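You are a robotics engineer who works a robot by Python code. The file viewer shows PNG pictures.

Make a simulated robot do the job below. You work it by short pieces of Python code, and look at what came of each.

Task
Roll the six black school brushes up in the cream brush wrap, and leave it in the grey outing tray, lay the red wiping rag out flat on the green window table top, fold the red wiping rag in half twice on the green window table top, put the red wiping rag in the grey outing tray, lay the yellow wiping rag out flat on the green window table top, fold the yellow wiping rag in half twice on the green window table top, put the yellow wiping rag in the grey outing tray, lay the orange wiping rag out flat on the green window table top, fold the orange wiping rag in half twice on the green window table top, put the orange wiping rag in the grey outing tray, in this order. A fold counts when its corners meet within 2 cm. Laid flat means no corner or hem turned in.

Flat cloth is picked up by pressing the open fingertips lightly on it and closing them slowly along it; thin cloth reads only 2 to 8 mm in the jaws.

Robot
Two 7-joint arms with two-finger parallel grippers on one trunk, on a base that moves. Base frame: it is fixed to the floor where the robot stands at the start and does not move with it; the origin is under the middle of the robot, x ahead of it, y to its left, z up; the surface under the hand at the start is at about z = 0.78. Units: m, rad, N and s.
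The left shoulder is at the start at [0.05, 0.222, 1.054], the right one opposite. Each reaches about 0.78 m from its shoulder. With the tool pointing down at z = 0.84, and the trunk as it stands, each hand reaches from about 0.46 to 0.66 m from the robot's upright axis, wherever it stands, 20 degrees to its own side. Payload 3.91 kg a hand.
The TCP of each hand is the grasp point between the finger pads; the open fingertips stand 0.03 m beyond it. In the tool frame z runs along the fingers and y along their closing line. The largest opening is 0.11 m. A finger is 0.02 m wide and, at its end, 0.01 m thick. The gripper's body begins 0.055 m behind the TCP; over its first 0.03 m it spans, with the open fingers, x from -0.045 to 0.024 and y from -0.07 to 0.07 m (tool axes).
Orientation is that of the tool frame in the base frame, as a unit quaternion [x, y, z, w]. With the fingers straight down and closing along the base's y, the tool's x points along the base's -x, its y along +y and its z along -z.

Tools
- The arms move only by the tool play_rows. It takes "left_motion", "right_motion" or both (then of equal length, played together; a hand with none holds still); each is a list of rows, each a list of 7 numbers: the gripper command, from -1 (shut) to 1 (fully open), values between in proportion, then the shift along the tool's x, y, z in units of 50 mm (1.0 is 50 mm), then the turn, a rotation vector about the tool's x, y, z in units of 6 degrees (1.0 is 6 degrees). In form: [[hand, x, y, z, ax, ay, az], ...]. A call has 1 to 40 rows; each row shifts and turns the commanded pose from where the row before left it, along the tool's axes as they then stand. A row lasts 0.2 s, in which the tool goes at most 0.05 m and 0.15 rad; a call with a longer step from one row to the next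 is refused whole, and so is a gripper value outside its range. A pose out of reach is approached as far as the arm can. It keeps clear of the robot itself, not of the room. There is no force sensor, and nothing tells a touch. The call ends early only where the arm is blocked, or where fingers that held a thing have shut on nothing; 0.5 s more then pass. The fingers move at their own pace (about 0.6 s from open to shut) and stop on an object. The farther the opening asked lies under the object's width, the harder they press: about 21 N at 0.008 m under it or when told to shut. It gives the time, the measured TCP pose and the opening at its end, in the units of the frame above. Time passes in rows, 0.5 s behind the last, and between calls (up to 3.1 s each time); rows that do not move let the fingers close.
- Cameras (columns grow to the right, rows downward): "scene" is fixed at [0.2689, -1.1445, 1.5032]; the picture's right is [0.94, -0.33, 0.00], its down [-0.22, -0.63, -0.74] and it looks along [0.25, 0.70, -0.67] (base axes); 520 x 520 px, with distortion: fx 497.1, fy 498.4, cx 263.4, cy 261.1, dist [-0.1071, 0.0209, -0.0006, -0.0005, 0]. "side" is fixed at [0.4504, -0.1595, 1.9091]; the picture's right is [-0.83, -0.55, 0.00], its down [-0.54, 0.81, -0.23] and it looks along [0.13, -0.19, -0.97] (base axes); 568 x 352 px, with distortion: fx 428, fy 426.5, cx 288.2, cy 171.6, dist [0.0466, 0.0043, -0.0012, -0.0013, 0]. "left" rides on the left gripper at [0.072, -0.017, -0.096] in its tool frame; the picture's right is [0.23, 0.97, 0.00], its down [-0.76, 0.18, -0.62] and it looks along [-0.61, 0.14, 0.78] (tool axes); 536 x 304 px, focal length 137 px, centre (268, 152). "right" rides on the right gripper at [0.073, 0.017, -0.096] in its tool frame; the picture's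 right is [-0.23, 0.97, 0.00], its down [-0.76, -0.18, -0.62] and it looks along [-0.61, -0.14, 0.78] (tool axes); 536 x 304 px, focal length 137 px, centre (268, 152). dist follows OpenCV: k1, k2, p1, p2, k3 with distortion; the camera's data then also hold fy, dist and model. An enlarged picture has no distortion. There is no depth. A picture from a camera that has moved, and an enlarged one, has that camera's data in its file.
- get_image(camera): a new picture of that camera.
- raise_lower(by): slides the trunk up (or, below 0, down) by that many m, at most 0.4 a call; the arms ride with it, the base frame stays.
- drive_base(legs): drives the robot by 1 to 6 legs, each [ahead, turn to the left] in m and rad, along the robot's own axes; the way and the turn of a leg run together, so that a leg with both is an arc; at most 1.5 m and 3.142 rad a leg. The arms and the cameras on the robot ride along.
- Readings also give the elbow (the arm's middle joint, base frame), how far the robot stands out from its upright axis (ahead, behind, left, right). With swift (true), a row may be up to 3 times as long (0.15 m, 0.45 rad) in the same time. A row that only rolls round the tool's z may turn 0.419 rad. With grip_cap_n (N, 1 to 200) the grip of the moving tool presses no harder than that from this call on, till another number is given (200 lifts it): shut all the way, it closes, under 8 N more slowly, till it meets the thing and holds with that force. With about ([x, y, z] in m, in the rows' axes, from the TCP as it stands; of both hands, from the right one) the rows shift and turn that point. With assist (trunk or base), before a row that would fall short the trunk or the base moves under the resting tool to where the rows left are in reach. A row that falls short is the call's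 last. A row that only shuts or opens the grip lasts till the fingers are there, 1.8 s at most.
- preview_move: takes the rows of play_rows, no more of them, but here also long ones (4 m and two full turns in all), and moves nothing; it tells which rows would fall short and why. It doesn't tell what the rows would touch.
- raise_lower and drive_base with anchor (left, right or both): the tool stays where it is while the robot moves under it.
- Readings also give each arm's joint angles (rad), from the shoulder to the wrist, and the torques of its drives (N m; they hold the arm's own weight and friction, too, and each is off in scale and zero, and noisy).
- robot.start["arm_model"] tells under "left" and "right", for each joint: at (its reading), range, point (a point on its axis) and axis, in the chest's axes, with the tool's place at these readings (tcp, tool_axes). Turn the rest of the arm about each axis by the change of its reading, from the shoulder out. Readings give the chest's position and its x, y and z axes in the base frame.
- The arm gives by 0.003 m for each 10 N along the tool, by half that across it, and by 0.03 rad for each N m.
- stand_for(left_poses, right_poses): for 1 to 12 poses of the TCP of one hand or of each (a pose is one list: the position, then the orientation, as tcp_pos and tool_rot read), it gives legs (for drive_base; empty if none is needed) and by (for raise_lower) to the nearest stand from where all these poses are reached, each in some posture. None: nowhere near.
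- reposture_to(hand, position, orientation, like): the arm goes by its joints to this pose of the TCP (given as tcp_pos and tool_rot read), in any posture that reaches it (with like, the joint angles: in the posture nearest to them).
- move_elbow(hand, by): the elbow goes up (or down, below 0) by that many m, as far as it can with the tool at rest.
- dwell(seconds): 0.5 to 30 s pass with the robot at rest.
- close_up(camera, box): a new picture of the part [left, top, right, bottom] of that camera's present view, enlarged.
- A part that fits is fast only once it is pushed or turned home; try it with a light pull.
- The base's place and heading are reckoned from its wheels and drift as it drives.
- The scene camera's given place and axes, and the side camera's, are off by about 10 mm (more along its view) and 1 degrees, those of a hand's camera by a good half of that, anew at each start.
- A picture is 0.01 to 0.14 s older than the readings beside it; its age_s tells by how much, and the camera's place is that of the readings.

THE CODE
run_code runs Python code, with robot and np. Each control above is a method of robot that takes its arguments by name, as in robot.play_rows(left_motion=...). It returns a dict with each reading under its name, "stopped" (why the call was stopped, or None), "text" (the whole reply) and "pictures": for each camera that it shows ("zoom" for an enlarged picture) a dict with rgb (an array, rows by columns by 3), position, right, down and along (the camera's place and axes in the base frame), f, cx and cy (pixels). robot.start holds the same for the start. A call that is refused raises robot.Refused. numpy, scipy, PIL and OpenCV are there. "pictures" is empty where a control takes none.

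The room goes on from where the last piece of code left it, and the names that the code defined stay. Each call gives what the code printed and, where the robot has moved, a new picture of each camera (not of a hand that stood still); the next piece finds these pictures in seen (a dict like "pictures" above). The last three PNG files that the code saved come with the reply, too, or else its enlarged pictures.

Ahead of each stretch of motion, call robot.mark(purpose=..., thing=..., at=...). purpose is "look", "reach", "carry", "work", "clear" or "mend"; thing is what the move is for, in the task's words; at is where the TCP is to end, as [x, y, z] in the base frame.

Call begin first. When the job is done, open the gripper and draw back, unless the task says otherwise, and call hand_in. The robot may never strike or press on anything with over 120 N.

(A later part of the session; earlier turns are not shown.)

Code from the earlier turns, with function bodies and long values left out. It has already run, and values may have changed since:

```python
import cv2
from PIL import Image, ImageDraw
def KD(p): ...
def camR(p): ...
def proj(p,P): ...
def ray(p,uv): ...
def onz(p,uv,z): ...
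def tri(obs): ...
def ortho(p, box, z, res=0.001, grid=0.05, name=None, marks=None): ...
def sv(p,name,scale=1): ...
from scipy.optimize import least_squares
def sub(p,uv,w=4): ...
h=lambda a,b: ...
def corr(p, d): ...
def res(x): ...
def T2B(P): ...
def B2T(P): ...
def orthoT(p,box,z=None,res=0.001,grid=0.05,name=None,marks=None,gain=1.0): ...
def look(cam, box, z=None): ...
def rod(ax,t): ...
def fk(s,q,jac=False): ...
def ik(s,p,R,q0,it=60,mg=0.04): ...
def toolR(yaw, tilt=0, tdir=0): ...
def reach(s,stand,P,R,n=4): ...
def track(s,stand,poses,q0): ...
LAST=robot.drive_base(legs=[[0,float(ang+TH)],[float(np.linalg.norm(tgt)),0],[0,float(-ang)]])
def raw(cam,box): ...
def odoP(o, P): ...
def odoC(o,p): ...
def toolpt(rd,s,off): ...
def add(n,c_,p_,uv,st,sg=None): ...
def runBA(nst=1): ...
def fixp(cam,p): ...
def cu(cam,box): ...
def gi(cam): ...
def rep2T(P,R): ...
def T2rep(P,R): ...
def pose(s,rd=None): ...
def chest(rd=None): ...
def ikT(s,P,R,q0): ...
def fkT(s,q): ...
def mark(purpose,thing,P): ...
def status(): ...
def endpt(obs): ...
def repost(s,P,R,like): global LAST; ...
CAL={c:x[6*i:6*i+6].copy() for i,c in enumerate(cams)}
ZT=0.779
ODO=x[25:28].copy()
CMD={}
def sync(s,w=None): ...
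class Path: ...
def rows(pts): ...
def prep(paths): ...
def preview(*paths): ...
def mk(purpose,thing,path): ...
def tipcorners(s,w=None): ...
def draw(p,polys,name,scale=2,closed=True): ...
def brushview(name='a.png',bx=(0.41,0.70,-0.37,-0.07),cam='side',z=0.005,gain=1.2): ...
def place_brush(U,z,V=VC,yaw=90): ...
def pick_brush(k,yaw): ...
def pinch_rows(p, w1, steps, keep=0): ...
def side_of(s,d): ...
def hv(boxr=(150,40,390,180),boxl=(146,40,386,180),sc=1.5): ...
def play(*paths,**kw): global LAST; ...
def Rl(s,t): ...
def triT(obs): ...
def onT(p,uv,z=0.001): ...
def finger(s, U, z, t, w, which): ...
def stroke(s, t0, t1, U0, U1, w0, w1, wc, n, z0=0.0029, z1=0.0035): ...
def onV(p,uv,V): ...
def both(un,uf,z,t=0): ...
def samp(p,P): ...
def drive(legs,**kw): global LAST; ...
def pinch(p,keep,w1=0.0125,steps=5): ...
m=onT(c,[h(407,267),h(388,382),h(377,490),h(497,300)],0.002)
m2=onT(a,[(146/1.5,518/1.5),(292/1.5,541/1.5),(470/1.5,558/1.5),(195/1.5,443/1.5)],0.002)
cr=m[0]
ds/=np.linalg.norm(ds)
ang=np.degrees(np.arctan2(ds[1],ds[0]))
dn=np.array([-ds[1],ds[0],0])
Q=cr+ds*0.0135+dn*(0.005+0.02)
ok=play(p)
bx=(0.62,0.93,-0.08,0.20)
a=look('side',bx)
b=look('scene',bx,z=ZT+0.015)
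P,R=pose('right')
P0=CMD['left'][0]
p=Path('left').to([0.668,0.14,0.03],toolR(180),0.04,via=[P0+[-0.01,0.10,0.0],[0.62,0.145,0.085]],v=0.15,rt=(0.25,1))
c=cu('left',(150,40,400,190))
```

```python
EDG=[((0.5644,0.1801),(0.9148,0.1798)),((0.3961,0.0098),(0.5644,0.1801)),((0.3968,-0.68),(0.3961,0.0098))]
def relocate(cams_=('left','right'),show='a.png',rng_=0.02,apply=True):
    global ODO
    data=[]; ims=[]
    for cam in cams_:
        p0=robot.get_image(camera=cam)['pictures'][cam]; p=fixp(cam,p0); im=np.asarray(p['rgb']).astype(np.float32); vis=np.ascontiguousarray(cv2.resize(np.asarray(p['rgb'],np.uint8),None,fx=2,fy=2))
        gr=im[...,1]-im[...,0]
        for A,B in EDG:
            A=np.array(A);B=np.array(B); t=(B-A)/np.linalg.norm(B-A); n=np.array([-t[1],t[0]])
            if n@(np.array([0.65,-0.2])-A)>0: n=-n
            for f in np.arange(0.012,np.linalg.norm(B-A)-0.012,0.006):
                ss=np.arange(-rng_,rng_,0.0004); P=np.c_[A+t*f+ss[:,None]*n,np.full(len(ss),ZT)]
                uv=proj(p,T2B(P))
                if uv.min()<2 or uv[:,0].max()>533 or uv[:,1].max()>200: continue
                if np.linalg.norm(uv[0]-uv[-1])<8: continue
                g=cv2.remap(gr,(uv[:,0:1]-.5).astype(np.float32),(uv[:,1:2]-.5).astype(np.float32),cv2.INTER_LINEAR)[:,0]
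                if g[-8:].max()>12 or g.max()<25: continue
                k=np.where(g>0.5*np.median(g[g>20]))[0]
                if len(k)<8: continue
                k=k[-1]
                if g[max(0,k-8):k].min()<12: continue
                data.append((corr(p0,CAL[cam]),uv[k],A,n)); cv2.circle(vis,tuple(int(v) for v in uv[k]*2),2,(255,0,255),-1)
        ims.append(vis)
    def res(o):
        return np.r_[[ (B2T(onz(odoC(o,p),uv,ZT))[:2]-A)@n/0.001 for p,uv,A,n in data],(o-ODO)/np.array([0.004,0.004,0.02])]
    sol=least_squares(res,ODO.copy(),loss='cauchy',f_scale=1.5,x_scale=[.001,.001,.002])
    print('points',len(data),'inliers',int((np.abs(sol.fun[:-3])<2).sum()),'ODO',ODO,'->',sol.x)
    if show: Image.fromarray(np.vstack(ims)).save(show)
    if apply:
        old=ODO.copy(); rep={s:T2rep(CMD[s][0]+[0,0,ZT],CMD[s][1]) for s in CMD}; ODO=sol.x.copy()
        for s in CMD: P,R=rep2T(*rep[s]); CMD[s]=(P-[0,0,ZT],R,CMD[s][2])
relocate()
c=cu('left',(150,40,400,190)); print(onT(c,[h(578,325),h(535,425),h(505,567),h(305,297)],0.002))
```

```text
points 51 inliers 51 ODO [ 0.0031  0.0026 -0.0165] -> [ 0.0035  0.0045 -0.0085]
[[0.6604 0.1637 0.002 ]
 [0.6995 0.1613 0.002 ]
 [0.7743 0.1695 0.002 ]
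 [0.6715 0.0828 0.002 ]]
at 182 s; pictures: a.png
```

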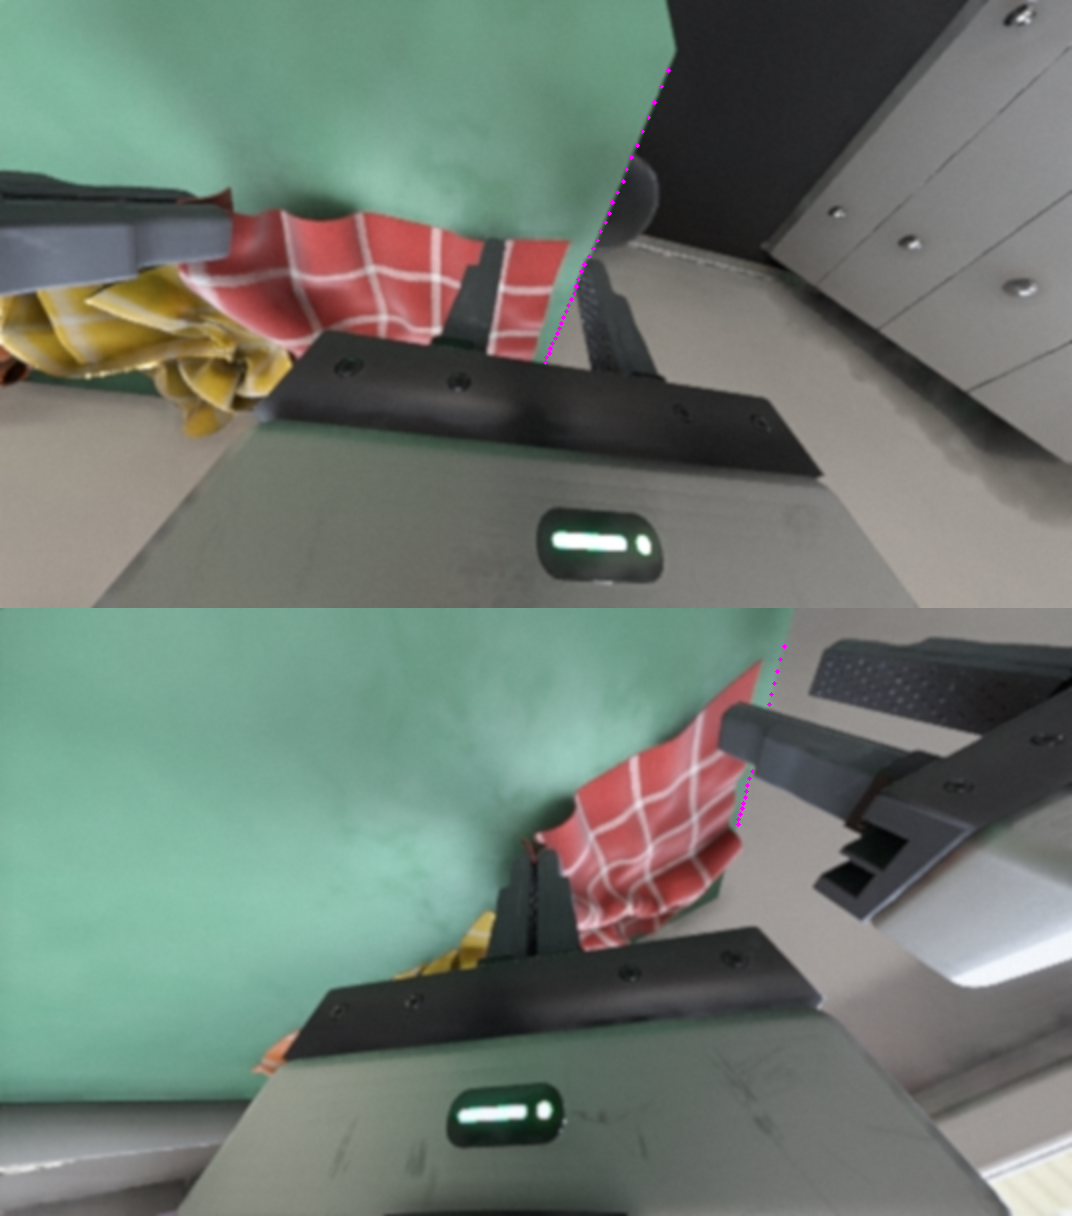

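```python
sync('right',0.0)
Q=np.array([0.677,0.137,0])
p=Path('left').to(Q+[0,0,0.008],toolR(180),0.04,via=[Q+[0,0,0.028]],n=3).to(Q,n=2).wait(1); pinch(p,0)
mk('reach','red wiping rag',p); play(p)
c=cu('left',(196,70,336,180)); sv(c,'c.png',1.5)
bx=(0.62,0.93,-0.08,0.20)
b=look('scene',bx,z=ZT+0.015); sv(b,'b.png',1.5)
```

```text
left tip [0.6782 0.136  0.0026] err mm [ 1.2 -1.   2.6] rot err [ 0.4 -0.3  0.2] w 0.0031 q [ 1.81  0.8  -2.15  1.29  1.85 -1.23  0.39] tq [10.72, -1.57, 4.09, -1.32]
at 191 s; pictures: scene, left, side, c.png, b.png
```

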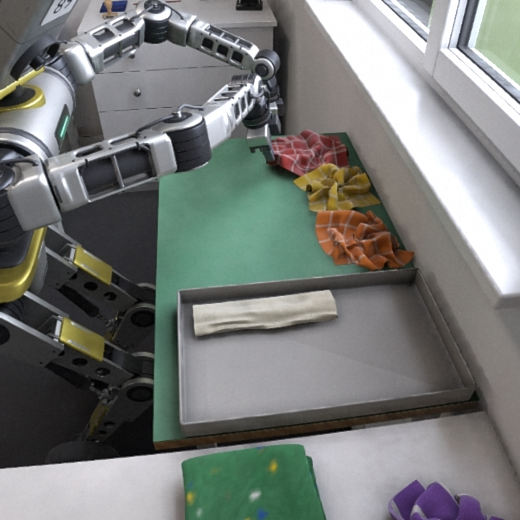

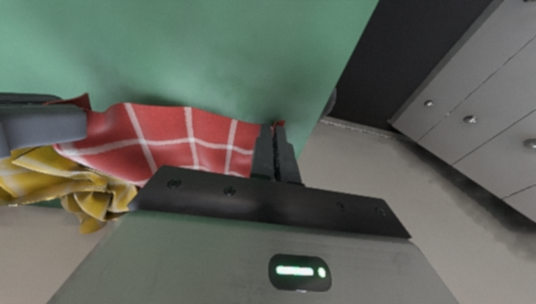

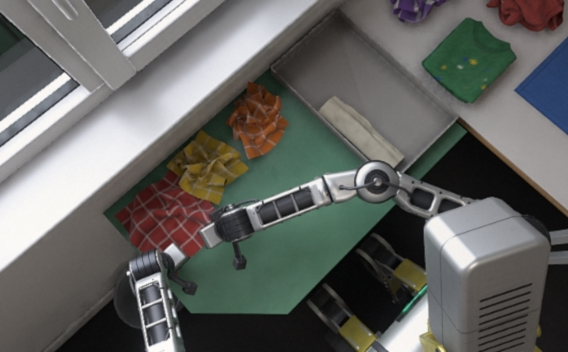

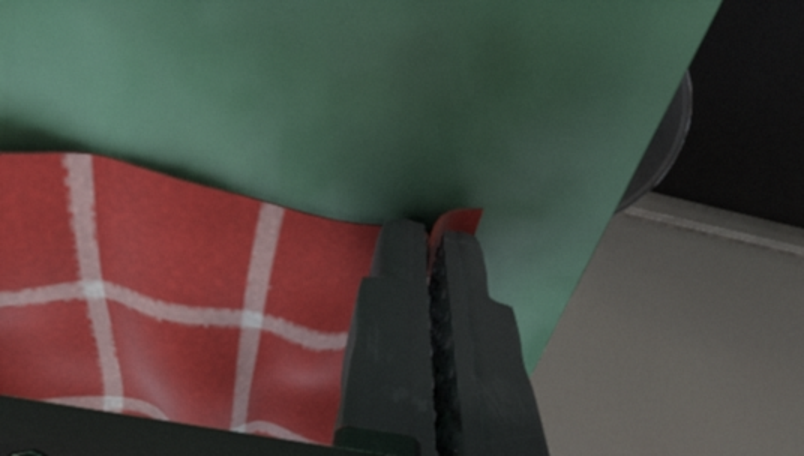

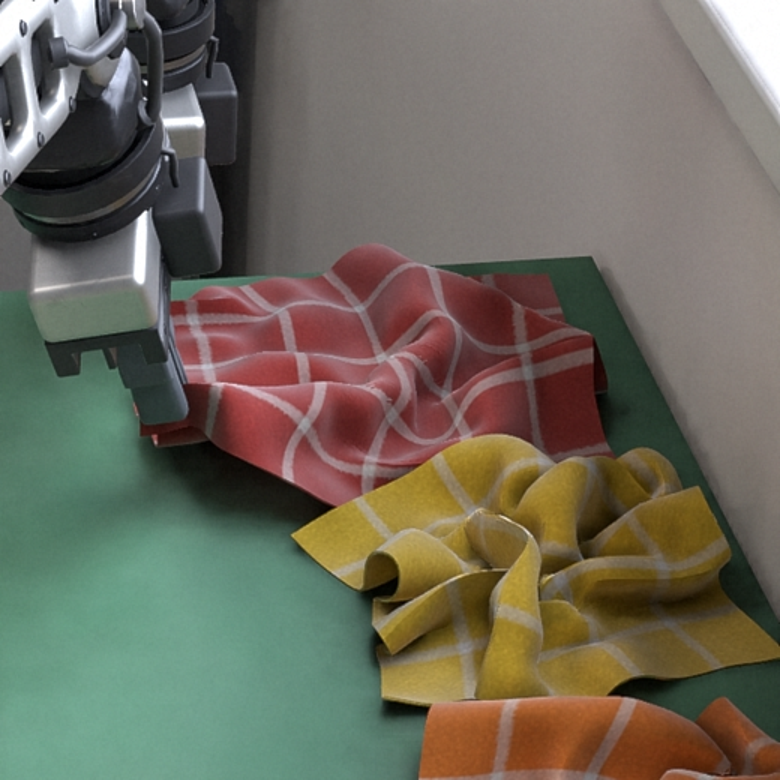

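```python
SP=0.079
VC=-0.205
L=Path('left').to([0.60,0.12,0.12],toolR(180),via=[[0.66,0.137,0.06]],n=6,ease=False).to([0.655,VC+SP,0.275],via=[[0.55,0.10,0.24],[0.60,-0.02,0.285]],n=14)
Rr=Path('right').to([0.60,0.12-2*SP+0.004,0.12],toolR(176,18,40),via=[[0.655,-0.012,0.07]],n=6,ease=False).to([0.655,VC-SP,0.275],toolR(180),via=[[0.55,0.10-2*SP,0.24],[0.60,-0.02-2*SP,0.285]],n=14,rt=(0.2,0.9))
print([round(float(np.linalg.norm(a_[0]-b_[0])),3) for a_,b_ in zip(L.pts,Rr.pts)])
r=preview(L,Rr)
if 'every row' in r['text']:
    mk('work','red wiping rag',L); play(L,Rr)
    b=look('scene',(0.60,0.72,-0.35,-0.06),z=ZT+0.12); sv(b,'b.png',1.5)
```

```text
[0.145, 0.148, 0.15, 0.151, 0.153, 0.153, 0.154, 0.154, 0.155, 0.155, 0.156, 0.156, 0.157, 0.157, 0.157, 0.157, 0.158, 0.158, 0.158, 0.158, 0.158]
20 rows: every row is in reach
left tip [ 0.6574 -0.1279  0.274 ] err mm [ 2.4 -1.9 -1. ] rot err [0.5 0.  0.2] w 0.0028 q [ 2.2   0.19 -1.91  1.04  2.19 -1.73  0.78] tq [12.81, 1.04, 4.25, -2.68]
right tip [ 0.6549 -0.2836  0.2752] err mm [-0.1  0.4  0.2] rot err [ 0.  -0.1  0. ] w 0.0025 q [ 2.05  0.26 -1.6   1.08  1.95 -1.86  0.88] tq [14.54, 0.48, 4.94, -1.04]
at 196 s; pictures: scene, right, left, side, b.png
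```

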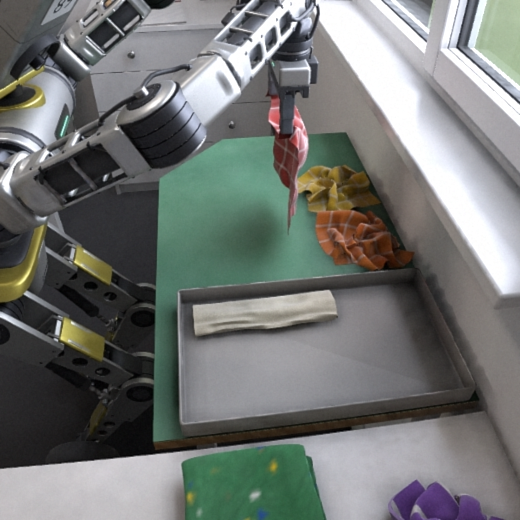

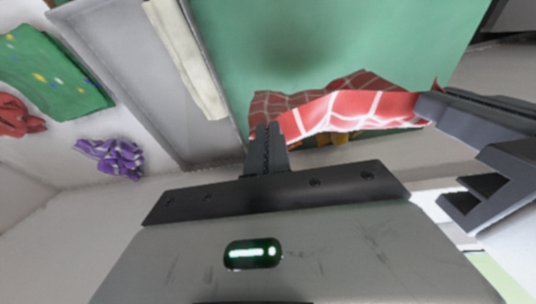

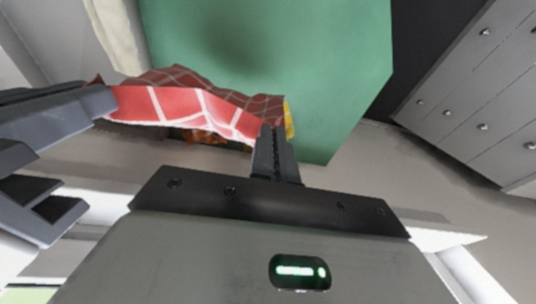

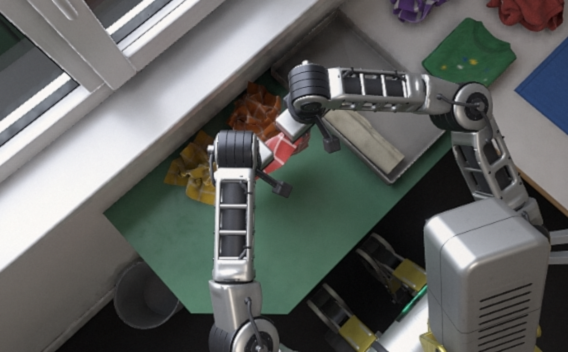

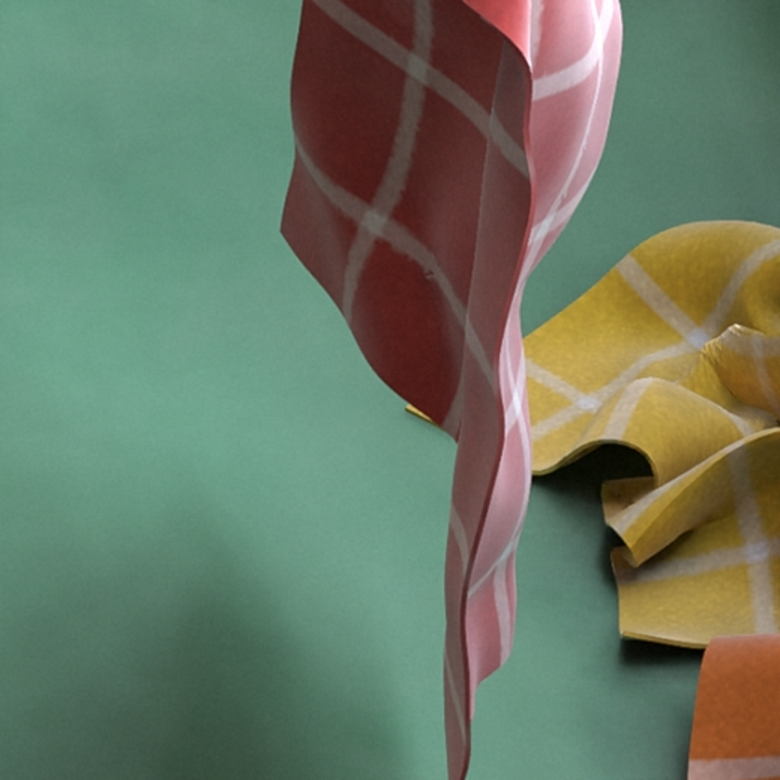

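```python
sync('left',0.0); sync('right',0.0)
b=cu('scene',(250,90,340,250)); sv(b,'b.png',2)
c=cu('right',(230,50,450,160)); sv(c,'c.png',2)
```

```text
at 197 s; pictures: b.png, c.png
```

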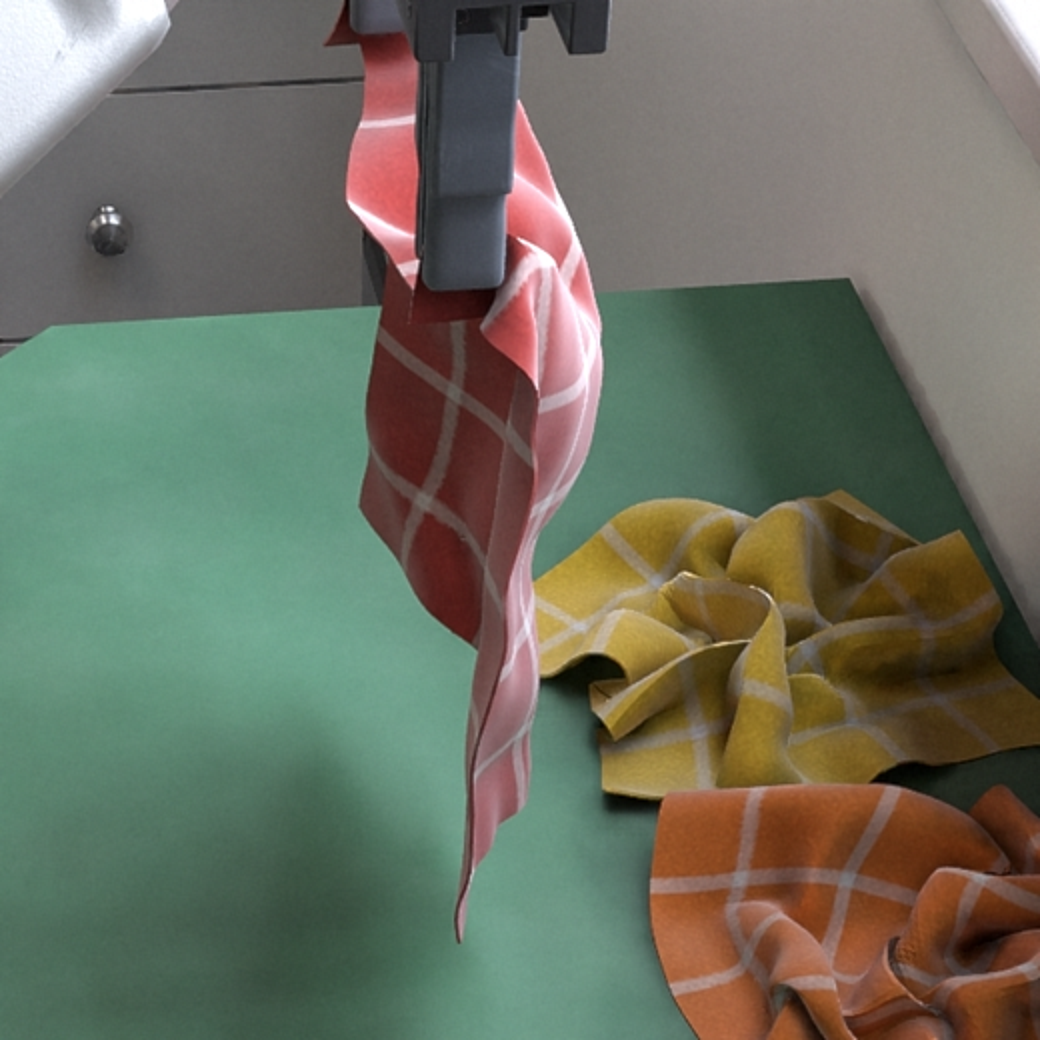

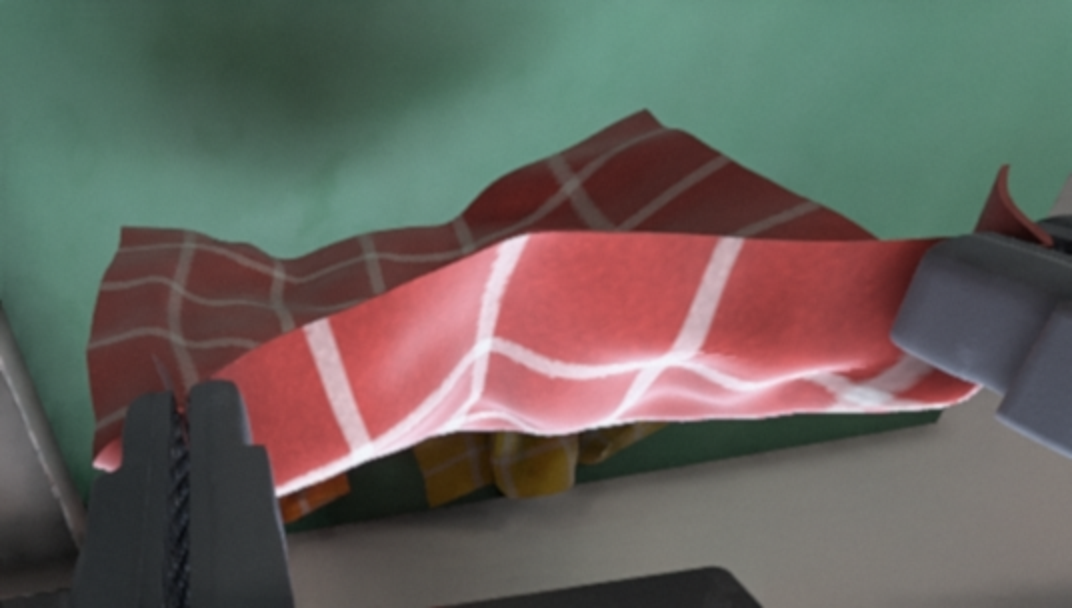

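```python
print(triT([(b,h(459,942)),(c,h(121,226))]),triT([(b,h(359,508)),(c,h(646,110))]))
print('hem',triT([(b,h(348,203)),(c,h(520,234))]),triT([(b,h(360,125)),(c,h(732,238))]),triT([(b,h(402,270)),(c,h(315,321))]), 'Lcorner',triT([(b,h(326,45)),(c,h(1005,164))]))
```

```text
(array([ 0.6575, -0.3186,  0.0687]), array([0.0008, 0.0008])) (array([ 0.66  , -0.0893,  0.0752]), array([0.0003, 0.0003]))
hem (array([ 0.636 , -0.2081,  0.2557]), array([0.0007, 0.0007])) (array([ 0.6457, -0.1655,  0.258 ]), array([0.0005, 0.0005])) (array([ 0.6446, -0.2529,  0.2584]), array([0.001, 0.001])) Lcorner (array([ 0.6412, -0.1211,  0.2621]), array([0.0008, 0.0008]))
at 197 s; pictures: none, as the robot has not moved
```

```python
def laydown(VC,Uend=0.457,hang=0.208,sp=0.081,Ustart=0.70):
    ps=[]
    for s,sg in(('left',1),('right',-1)):
        P0=CMD[s][0]; V_=VC+sg*sp
        p=Path(s).to([Ustart-0.012,V_,hang+0.002],toolR(180),via=[[Ustart+0.012,V_,P0[2]-0.01]],n=6,ease=False)
        p.to([Uend,V_,0.022],via=[[Ustart-0.085,V_,hang-0.055],[Uend+0.06,V_,0.035]],n=17,ease=False)
        p.to([Uend,VC+sg*(sp-0.007),0.008],n=3,ease=False)
        ps.append(p)
    return ps
ps=laydown(VC); r=preview(*ps)
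if 'every row' in r['text']:
    mk('work','red wiping rag',ps[0]); play(*ps)
    b=cu('right',(200,70,400,190)); sv(b,'b.png',1.5); c=cu('left',(136,70,336,190)); sv(c,'c.png',1.5)
    bx=(0.39,0.76,-0.37,-0.04); orthoT(look('side',bx),bx,z=ZT+0.002,res=0.0004,grid=0.02,name='a.png',gain=1.6)
```

```text
26 rows: every row is in reach
left tip [ 0.4575 -0.1316  0.0076] err mm [ 0.5 -0.6 -0.4] rot err [-0.   0.1  0.1] w 0.0028 q [ 2.03  0.37 -2.18  2.21  1.7  -0.98  1.66] tq [9.81, 1.35, 4.12, -0.41]
right tip [ 0.4556 -0.2786  0.0091] err mm [-1.4  0.4  1.1] rot err [ 0.1  0.4 -0.1] w 0.0025 q [ 1.7   0.53 -1.86  2.22  1.53 -1.33  1.7 ] tq [10.38, -0.06, 5.77, 0.8]
at 202 s; pictures: scene, right, left, side, b.png, c.png, a.png
```

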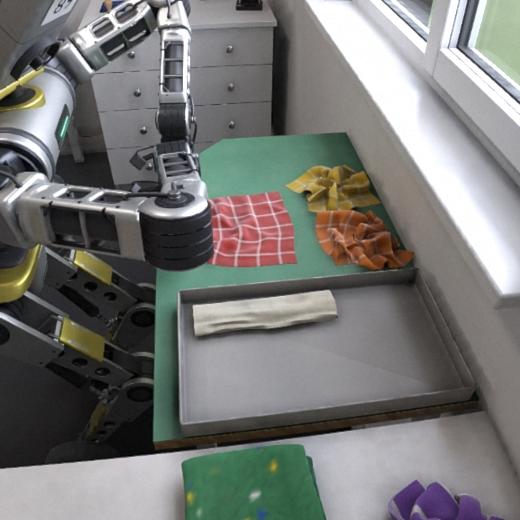

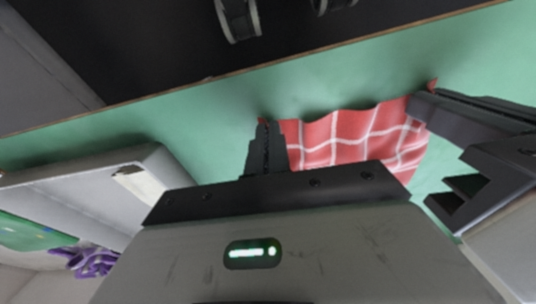

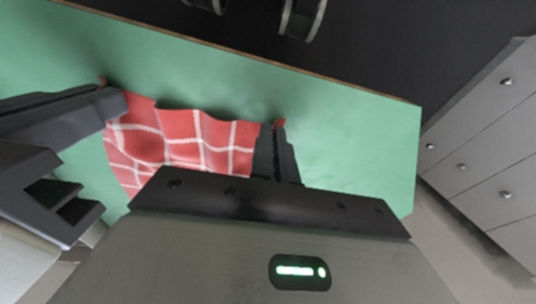

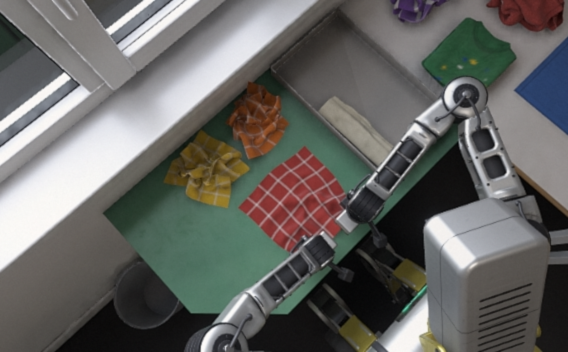

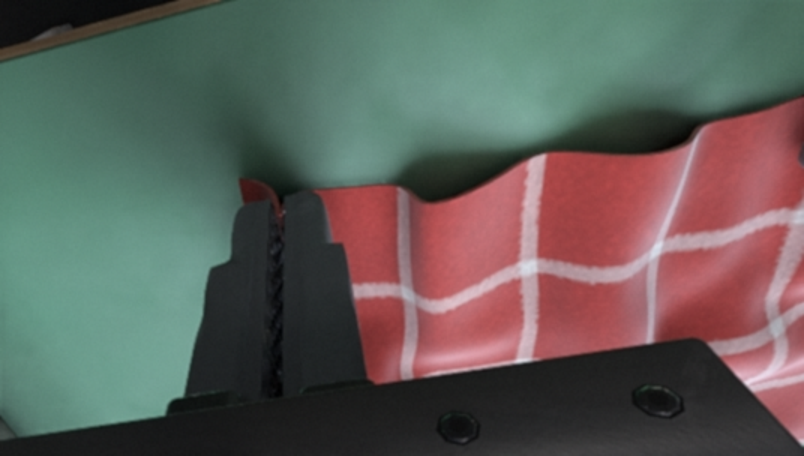

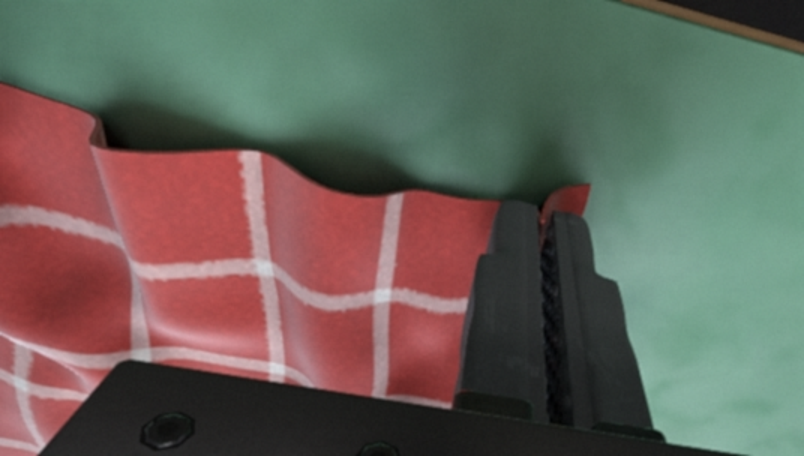

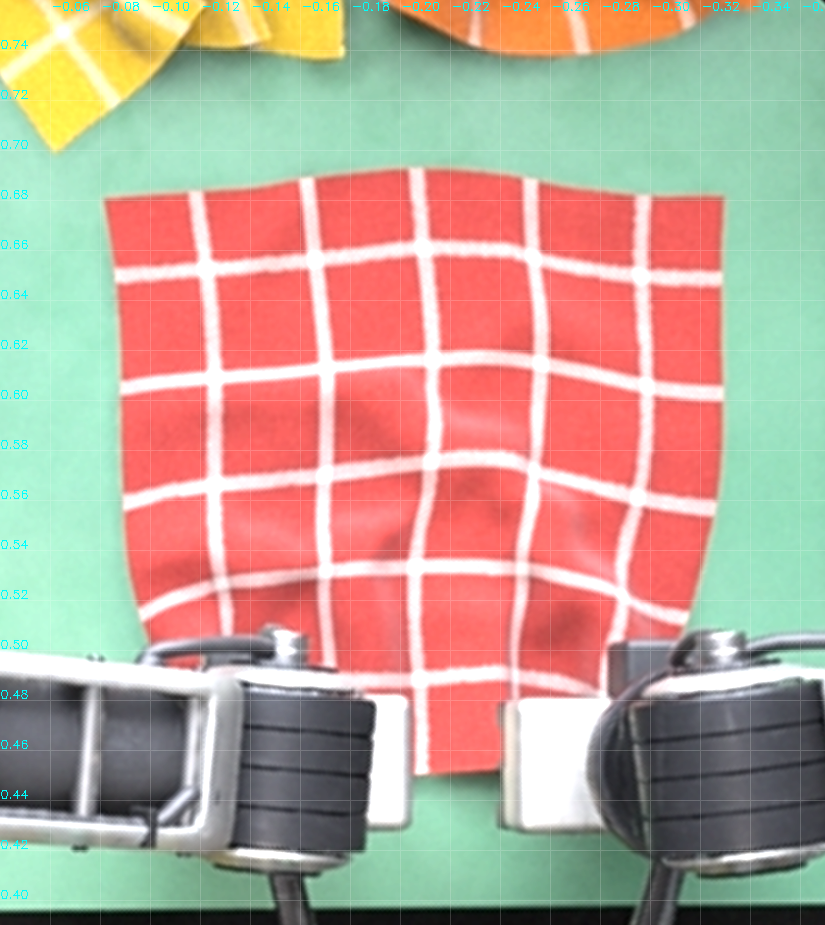

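```python
def unpinch(VC,U,half,dU=-0.005,w1=0.038,sp=0.074):
    ps=[]
    for s,sg in(('left',1),('right',-1)):
        p=Path(s); p.add([U,VC+sg*sp,0.0035],toolR(180),0); p.add([U,VC+sg*(sp+0.001),0.0006],toolR(180),0)
        p.add([U,VC+sg*(sp+0.008),0.0006],toolR(180),0.013)
        for f in (0.25,0.5,0.75,1.0):
            w=0.013+(w1-0.013)*f; outer=(sp+0.0145)+((half-0.005)-(sp+0.0145))*f
            p.add([U+dU*f,VC+sg*(outer-w/2),0.0006],toolR(180),w)
        p.wait(1); p.to(d=[0,0,0.03],n=3); ps.append(p)
    return ps
ps=unpinch(VC,0.457,0.1235); mk('work','red wiping rag',ps[0]); play(*ps)
b=cu('right',(200,70,400,190)); sv(b,'b.png',1.5); c=cu('left',(136,70,336,190)); sv(c,'c.png',1.5)
bx=(0.39,0.76,-0.37,-0.04); orthoT(look('side',bx),bx,z=ZT+0.002,res=0.0004,grid=0.02,name='a.png',gain=1.3);
```

```text
left tip [ 0.4519 -0.1062  0.0303] err mm [-0.1 -0.7 -0.3] rot err [-0.1  0.1  0. ] w 0.0375 q [ 2.11  0.48 -2.19  2.28  1.74 -1.01  1.6 ] tq [8.55, -0.69, 3.76, -0.99]
right tip [ 0.4511 -0.3046  0.0319] err mm [-0.9 -0.1  1.3] rot err [-0.   0.2  0. ] w 0.0378 q [ 1.75  0.64 -1.83  2.3   1.58 -1.36  1.65] tq [9.73, -0.35, 4.81, 0.09]
at 205 s; pictures: scene, right, left, side, b.png, c.png, a.png
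```

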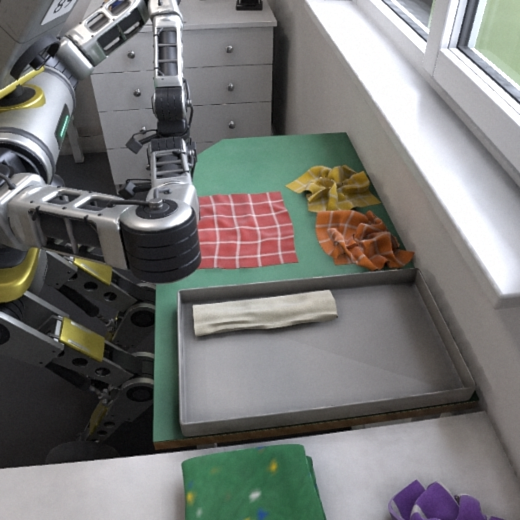

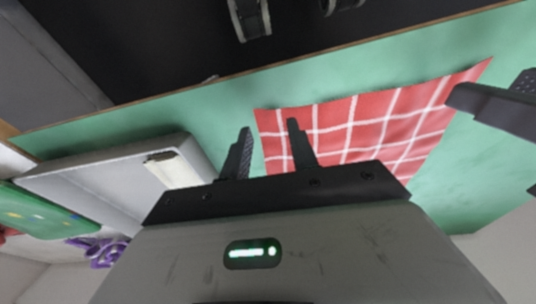

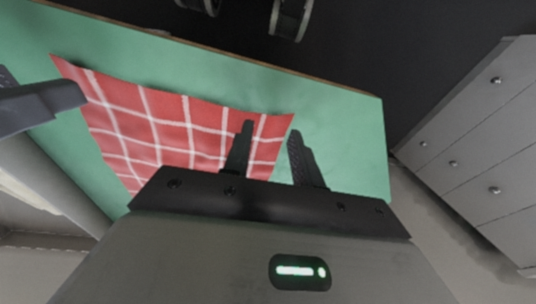

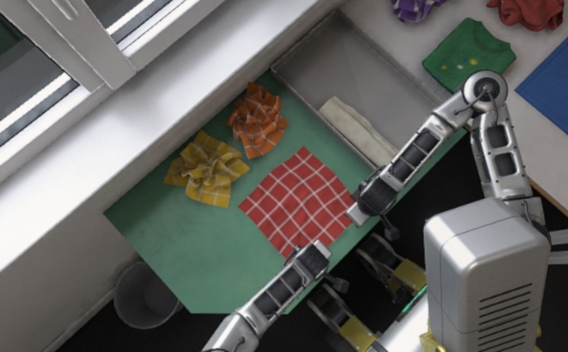

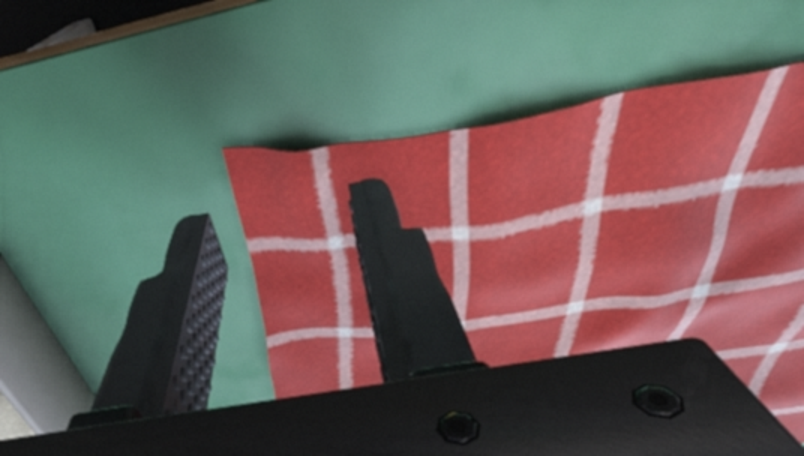

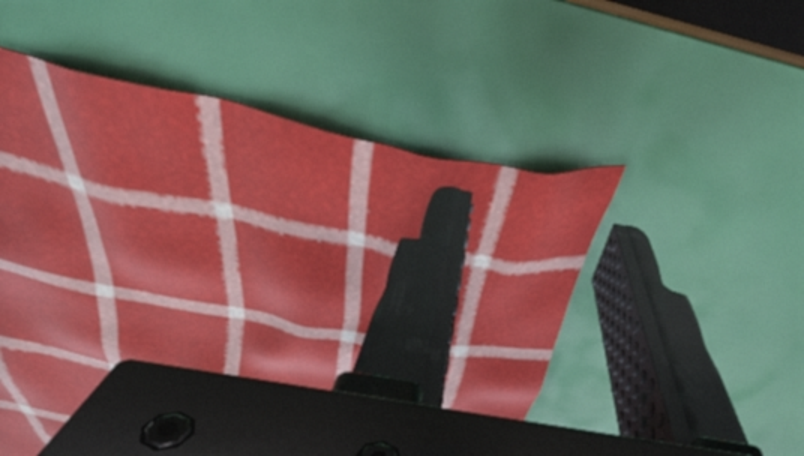

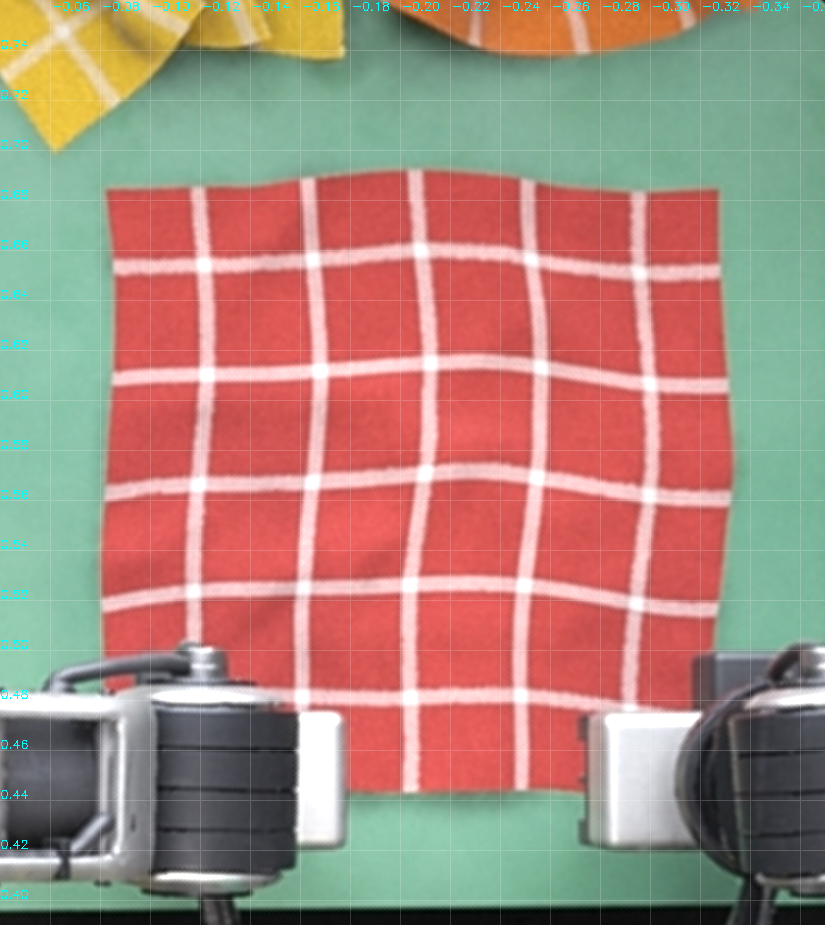

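```python
sync('right'); sync('left')
print(onT(b,[(223/1.5,147/1.5),(320/1.5,148/1.5),(612/1.5,94/1.5)],0.002),onT(c,[(624/1.5,166/1.5),(207/1.5,96/1.5)],0.002))
def fold1_reach(Vn,Vf,Un,Uf):
    P0=CMD['left'][0]; Q=np.array([Uf,Vf,0.0])
    L=Path('left').to(Q+[0,0,0.008],toolR(180),0.04,via=[P0+[0.06,0,0.04],Q+[0,0.02,0.07]],n=10).to(Q,n=2).wait(1)
    P0=CMD['right'][0]; Q=np.array([Un,Vn,0.0])
    Rr=Path('right').wait(4).to(Q+[0,0,0.008],toolR(180),0.04,via=[Q+[0,-0.01,0.04]],n=6).to(Q,n=2).wait(1)
    return L,Rr
L,Rr=fold1_reach(-0.204,-0.2065,0.470,0.665); r=preview(L,Rr)
if 'every row' in r['text']:
    mk('reach','red wiping rag',L); play(L,Rr)
    b=cu('right',(200,70,340,180)); sv(b,'b.png',1.5); c=cu('left',(196,70,336,180)); sv(c,'c.png',1.5)
```

```text
[[ 0.4344 -0.3219  0.002 ]
 [ 0.4416 -0.2919  0.002 ]
 [ 0.4446 -0.2043  0.002 ]] [[ 0.436  -0.0803  0.002 ]
 [ 0.4446 -0.2048  0.002 ]]
13 rows: every row is in reach
left tip [ 0.6657 -0.2063  0.0024] err mm [0.7 0.2 2.4] rot err [ 0.  -0.1  0. ] w 0.0406 q [ 1.75  0.02 -2.08  1.12  1.97 -1.21  0.97] tq [11.65, 0.36, 3.68, -1.93]
right tip [ 0.4706 -0.2032  0.0025] err mm [0.6 0.8 2.5] rot err [-0.   0.2  0. ] w 0.0391 q [ 1.66  0.26 -1.82  1.99  1.56 -1.33  1.74] tq [9.56, 0.13, 4.03, 0.43]
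at 209 s; pictures: scene, right, left, side, b.png, c.png
```

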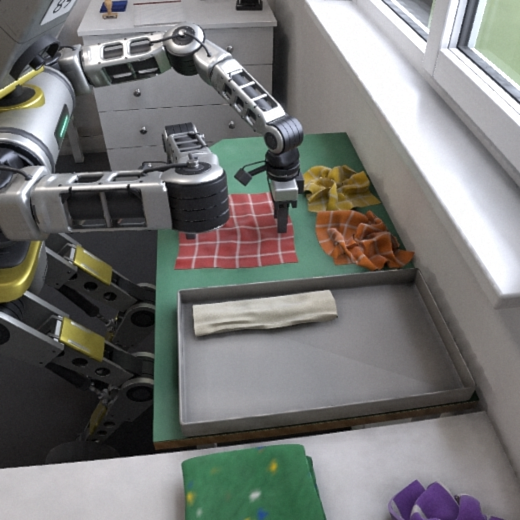

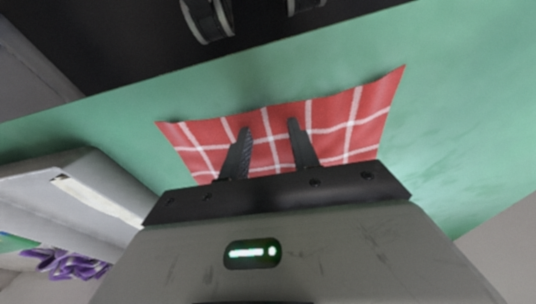

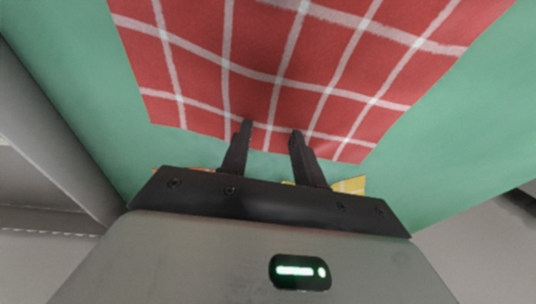

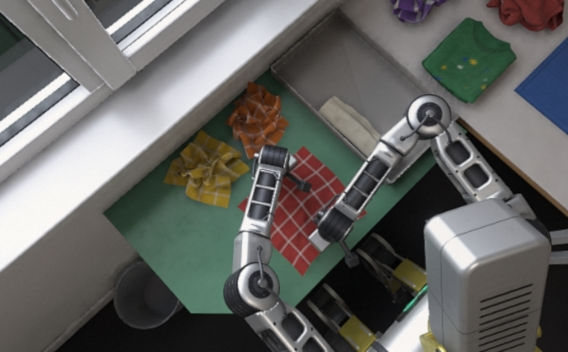

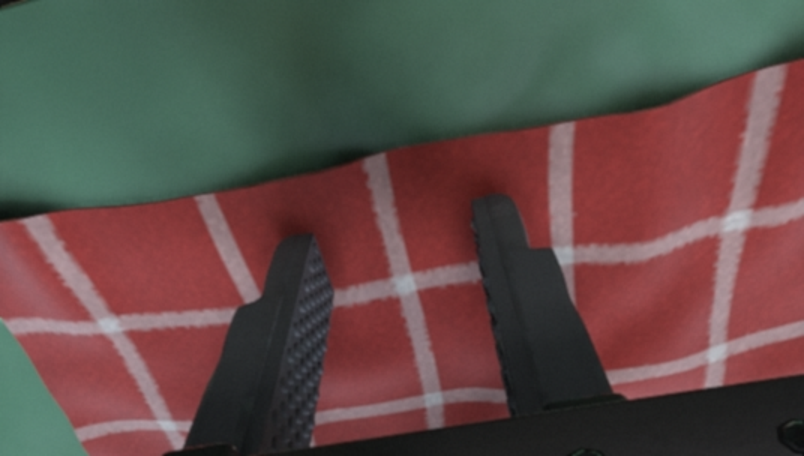

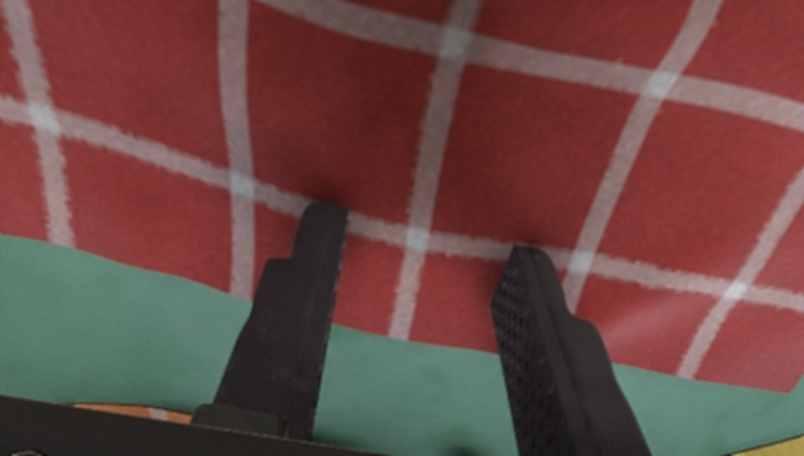

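```python
ps=[pinch(Path(s),0) for s in('left','right')]; mk('work','red wiping rag',ps[0]); ok=play(*ps)
if ok and min(LAST['left_grip_width'],LAST['right_grip_width'])>0.001:
    ps=[]
    for s in('left','right'):
        P0=CMD[s][0]; ps.append(Path(s).to([P0[0],-0.238,0.128],via=[P0+[0,0,0.10]],n=8))
    mk('work','red wiping rag',ps[0]); play(*ps)
b=cu('right',(170,40,370,190)); sv(b,'b.png',1.5); c=cu('left',(166,0,366,190)); sv(c,'c.png',1.5)
a=look('scene',(0.42,0.72,-0.30,-0.18),z=ZT+0.06); sv(a,'a.png',2)
```

```text
left tip [ 0.6653 -0.2067  0.0024] err mm [ 0.3 -0.2  2.4] rot err [-0.3 -0.4  0. ] w 0.0031 q [ 1.75  0.03 -2.08  1.13  1.97 -1.21  0.98] tq [12.29, 1.34, 3.16, -1.78]
right tip [ 0.4703 -0.2032  0.0026] err mm [0.3 0.8 2.6] rot err [-0.2 -0.3  0. ] w 0.0047 q [ 1.66  0.25 -1.82  2.    1.56 -1.33  1.74] tq [9.39, 0.14, 4.08, 0.18]
left tip [ 0.6653 -0.2376  0.1289] err mm [0.3 0.4 0.9] rot err [-0.1 -0.4  0. ] w 0.0028 q [ 1.94 -0.05 -1.96  1.    2.1  -1.45  0.94] tq [13.11, 1.84, 4.38, -2.81]
right tip [ 0.4704 -0.2381  0.128 ] err mm [ 0.4 -0.1  0. ] rot err [-0.3 -0.2  0. ] w 0.0025 q [ 1.89  0.41 -1.61  2.06  1.87 -1.52  1.65] tq [10.73, 0.16, 5.84, -1.44]
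at 219 s; pictures: scene, right, left, side, b.png, c.png, a.png
```

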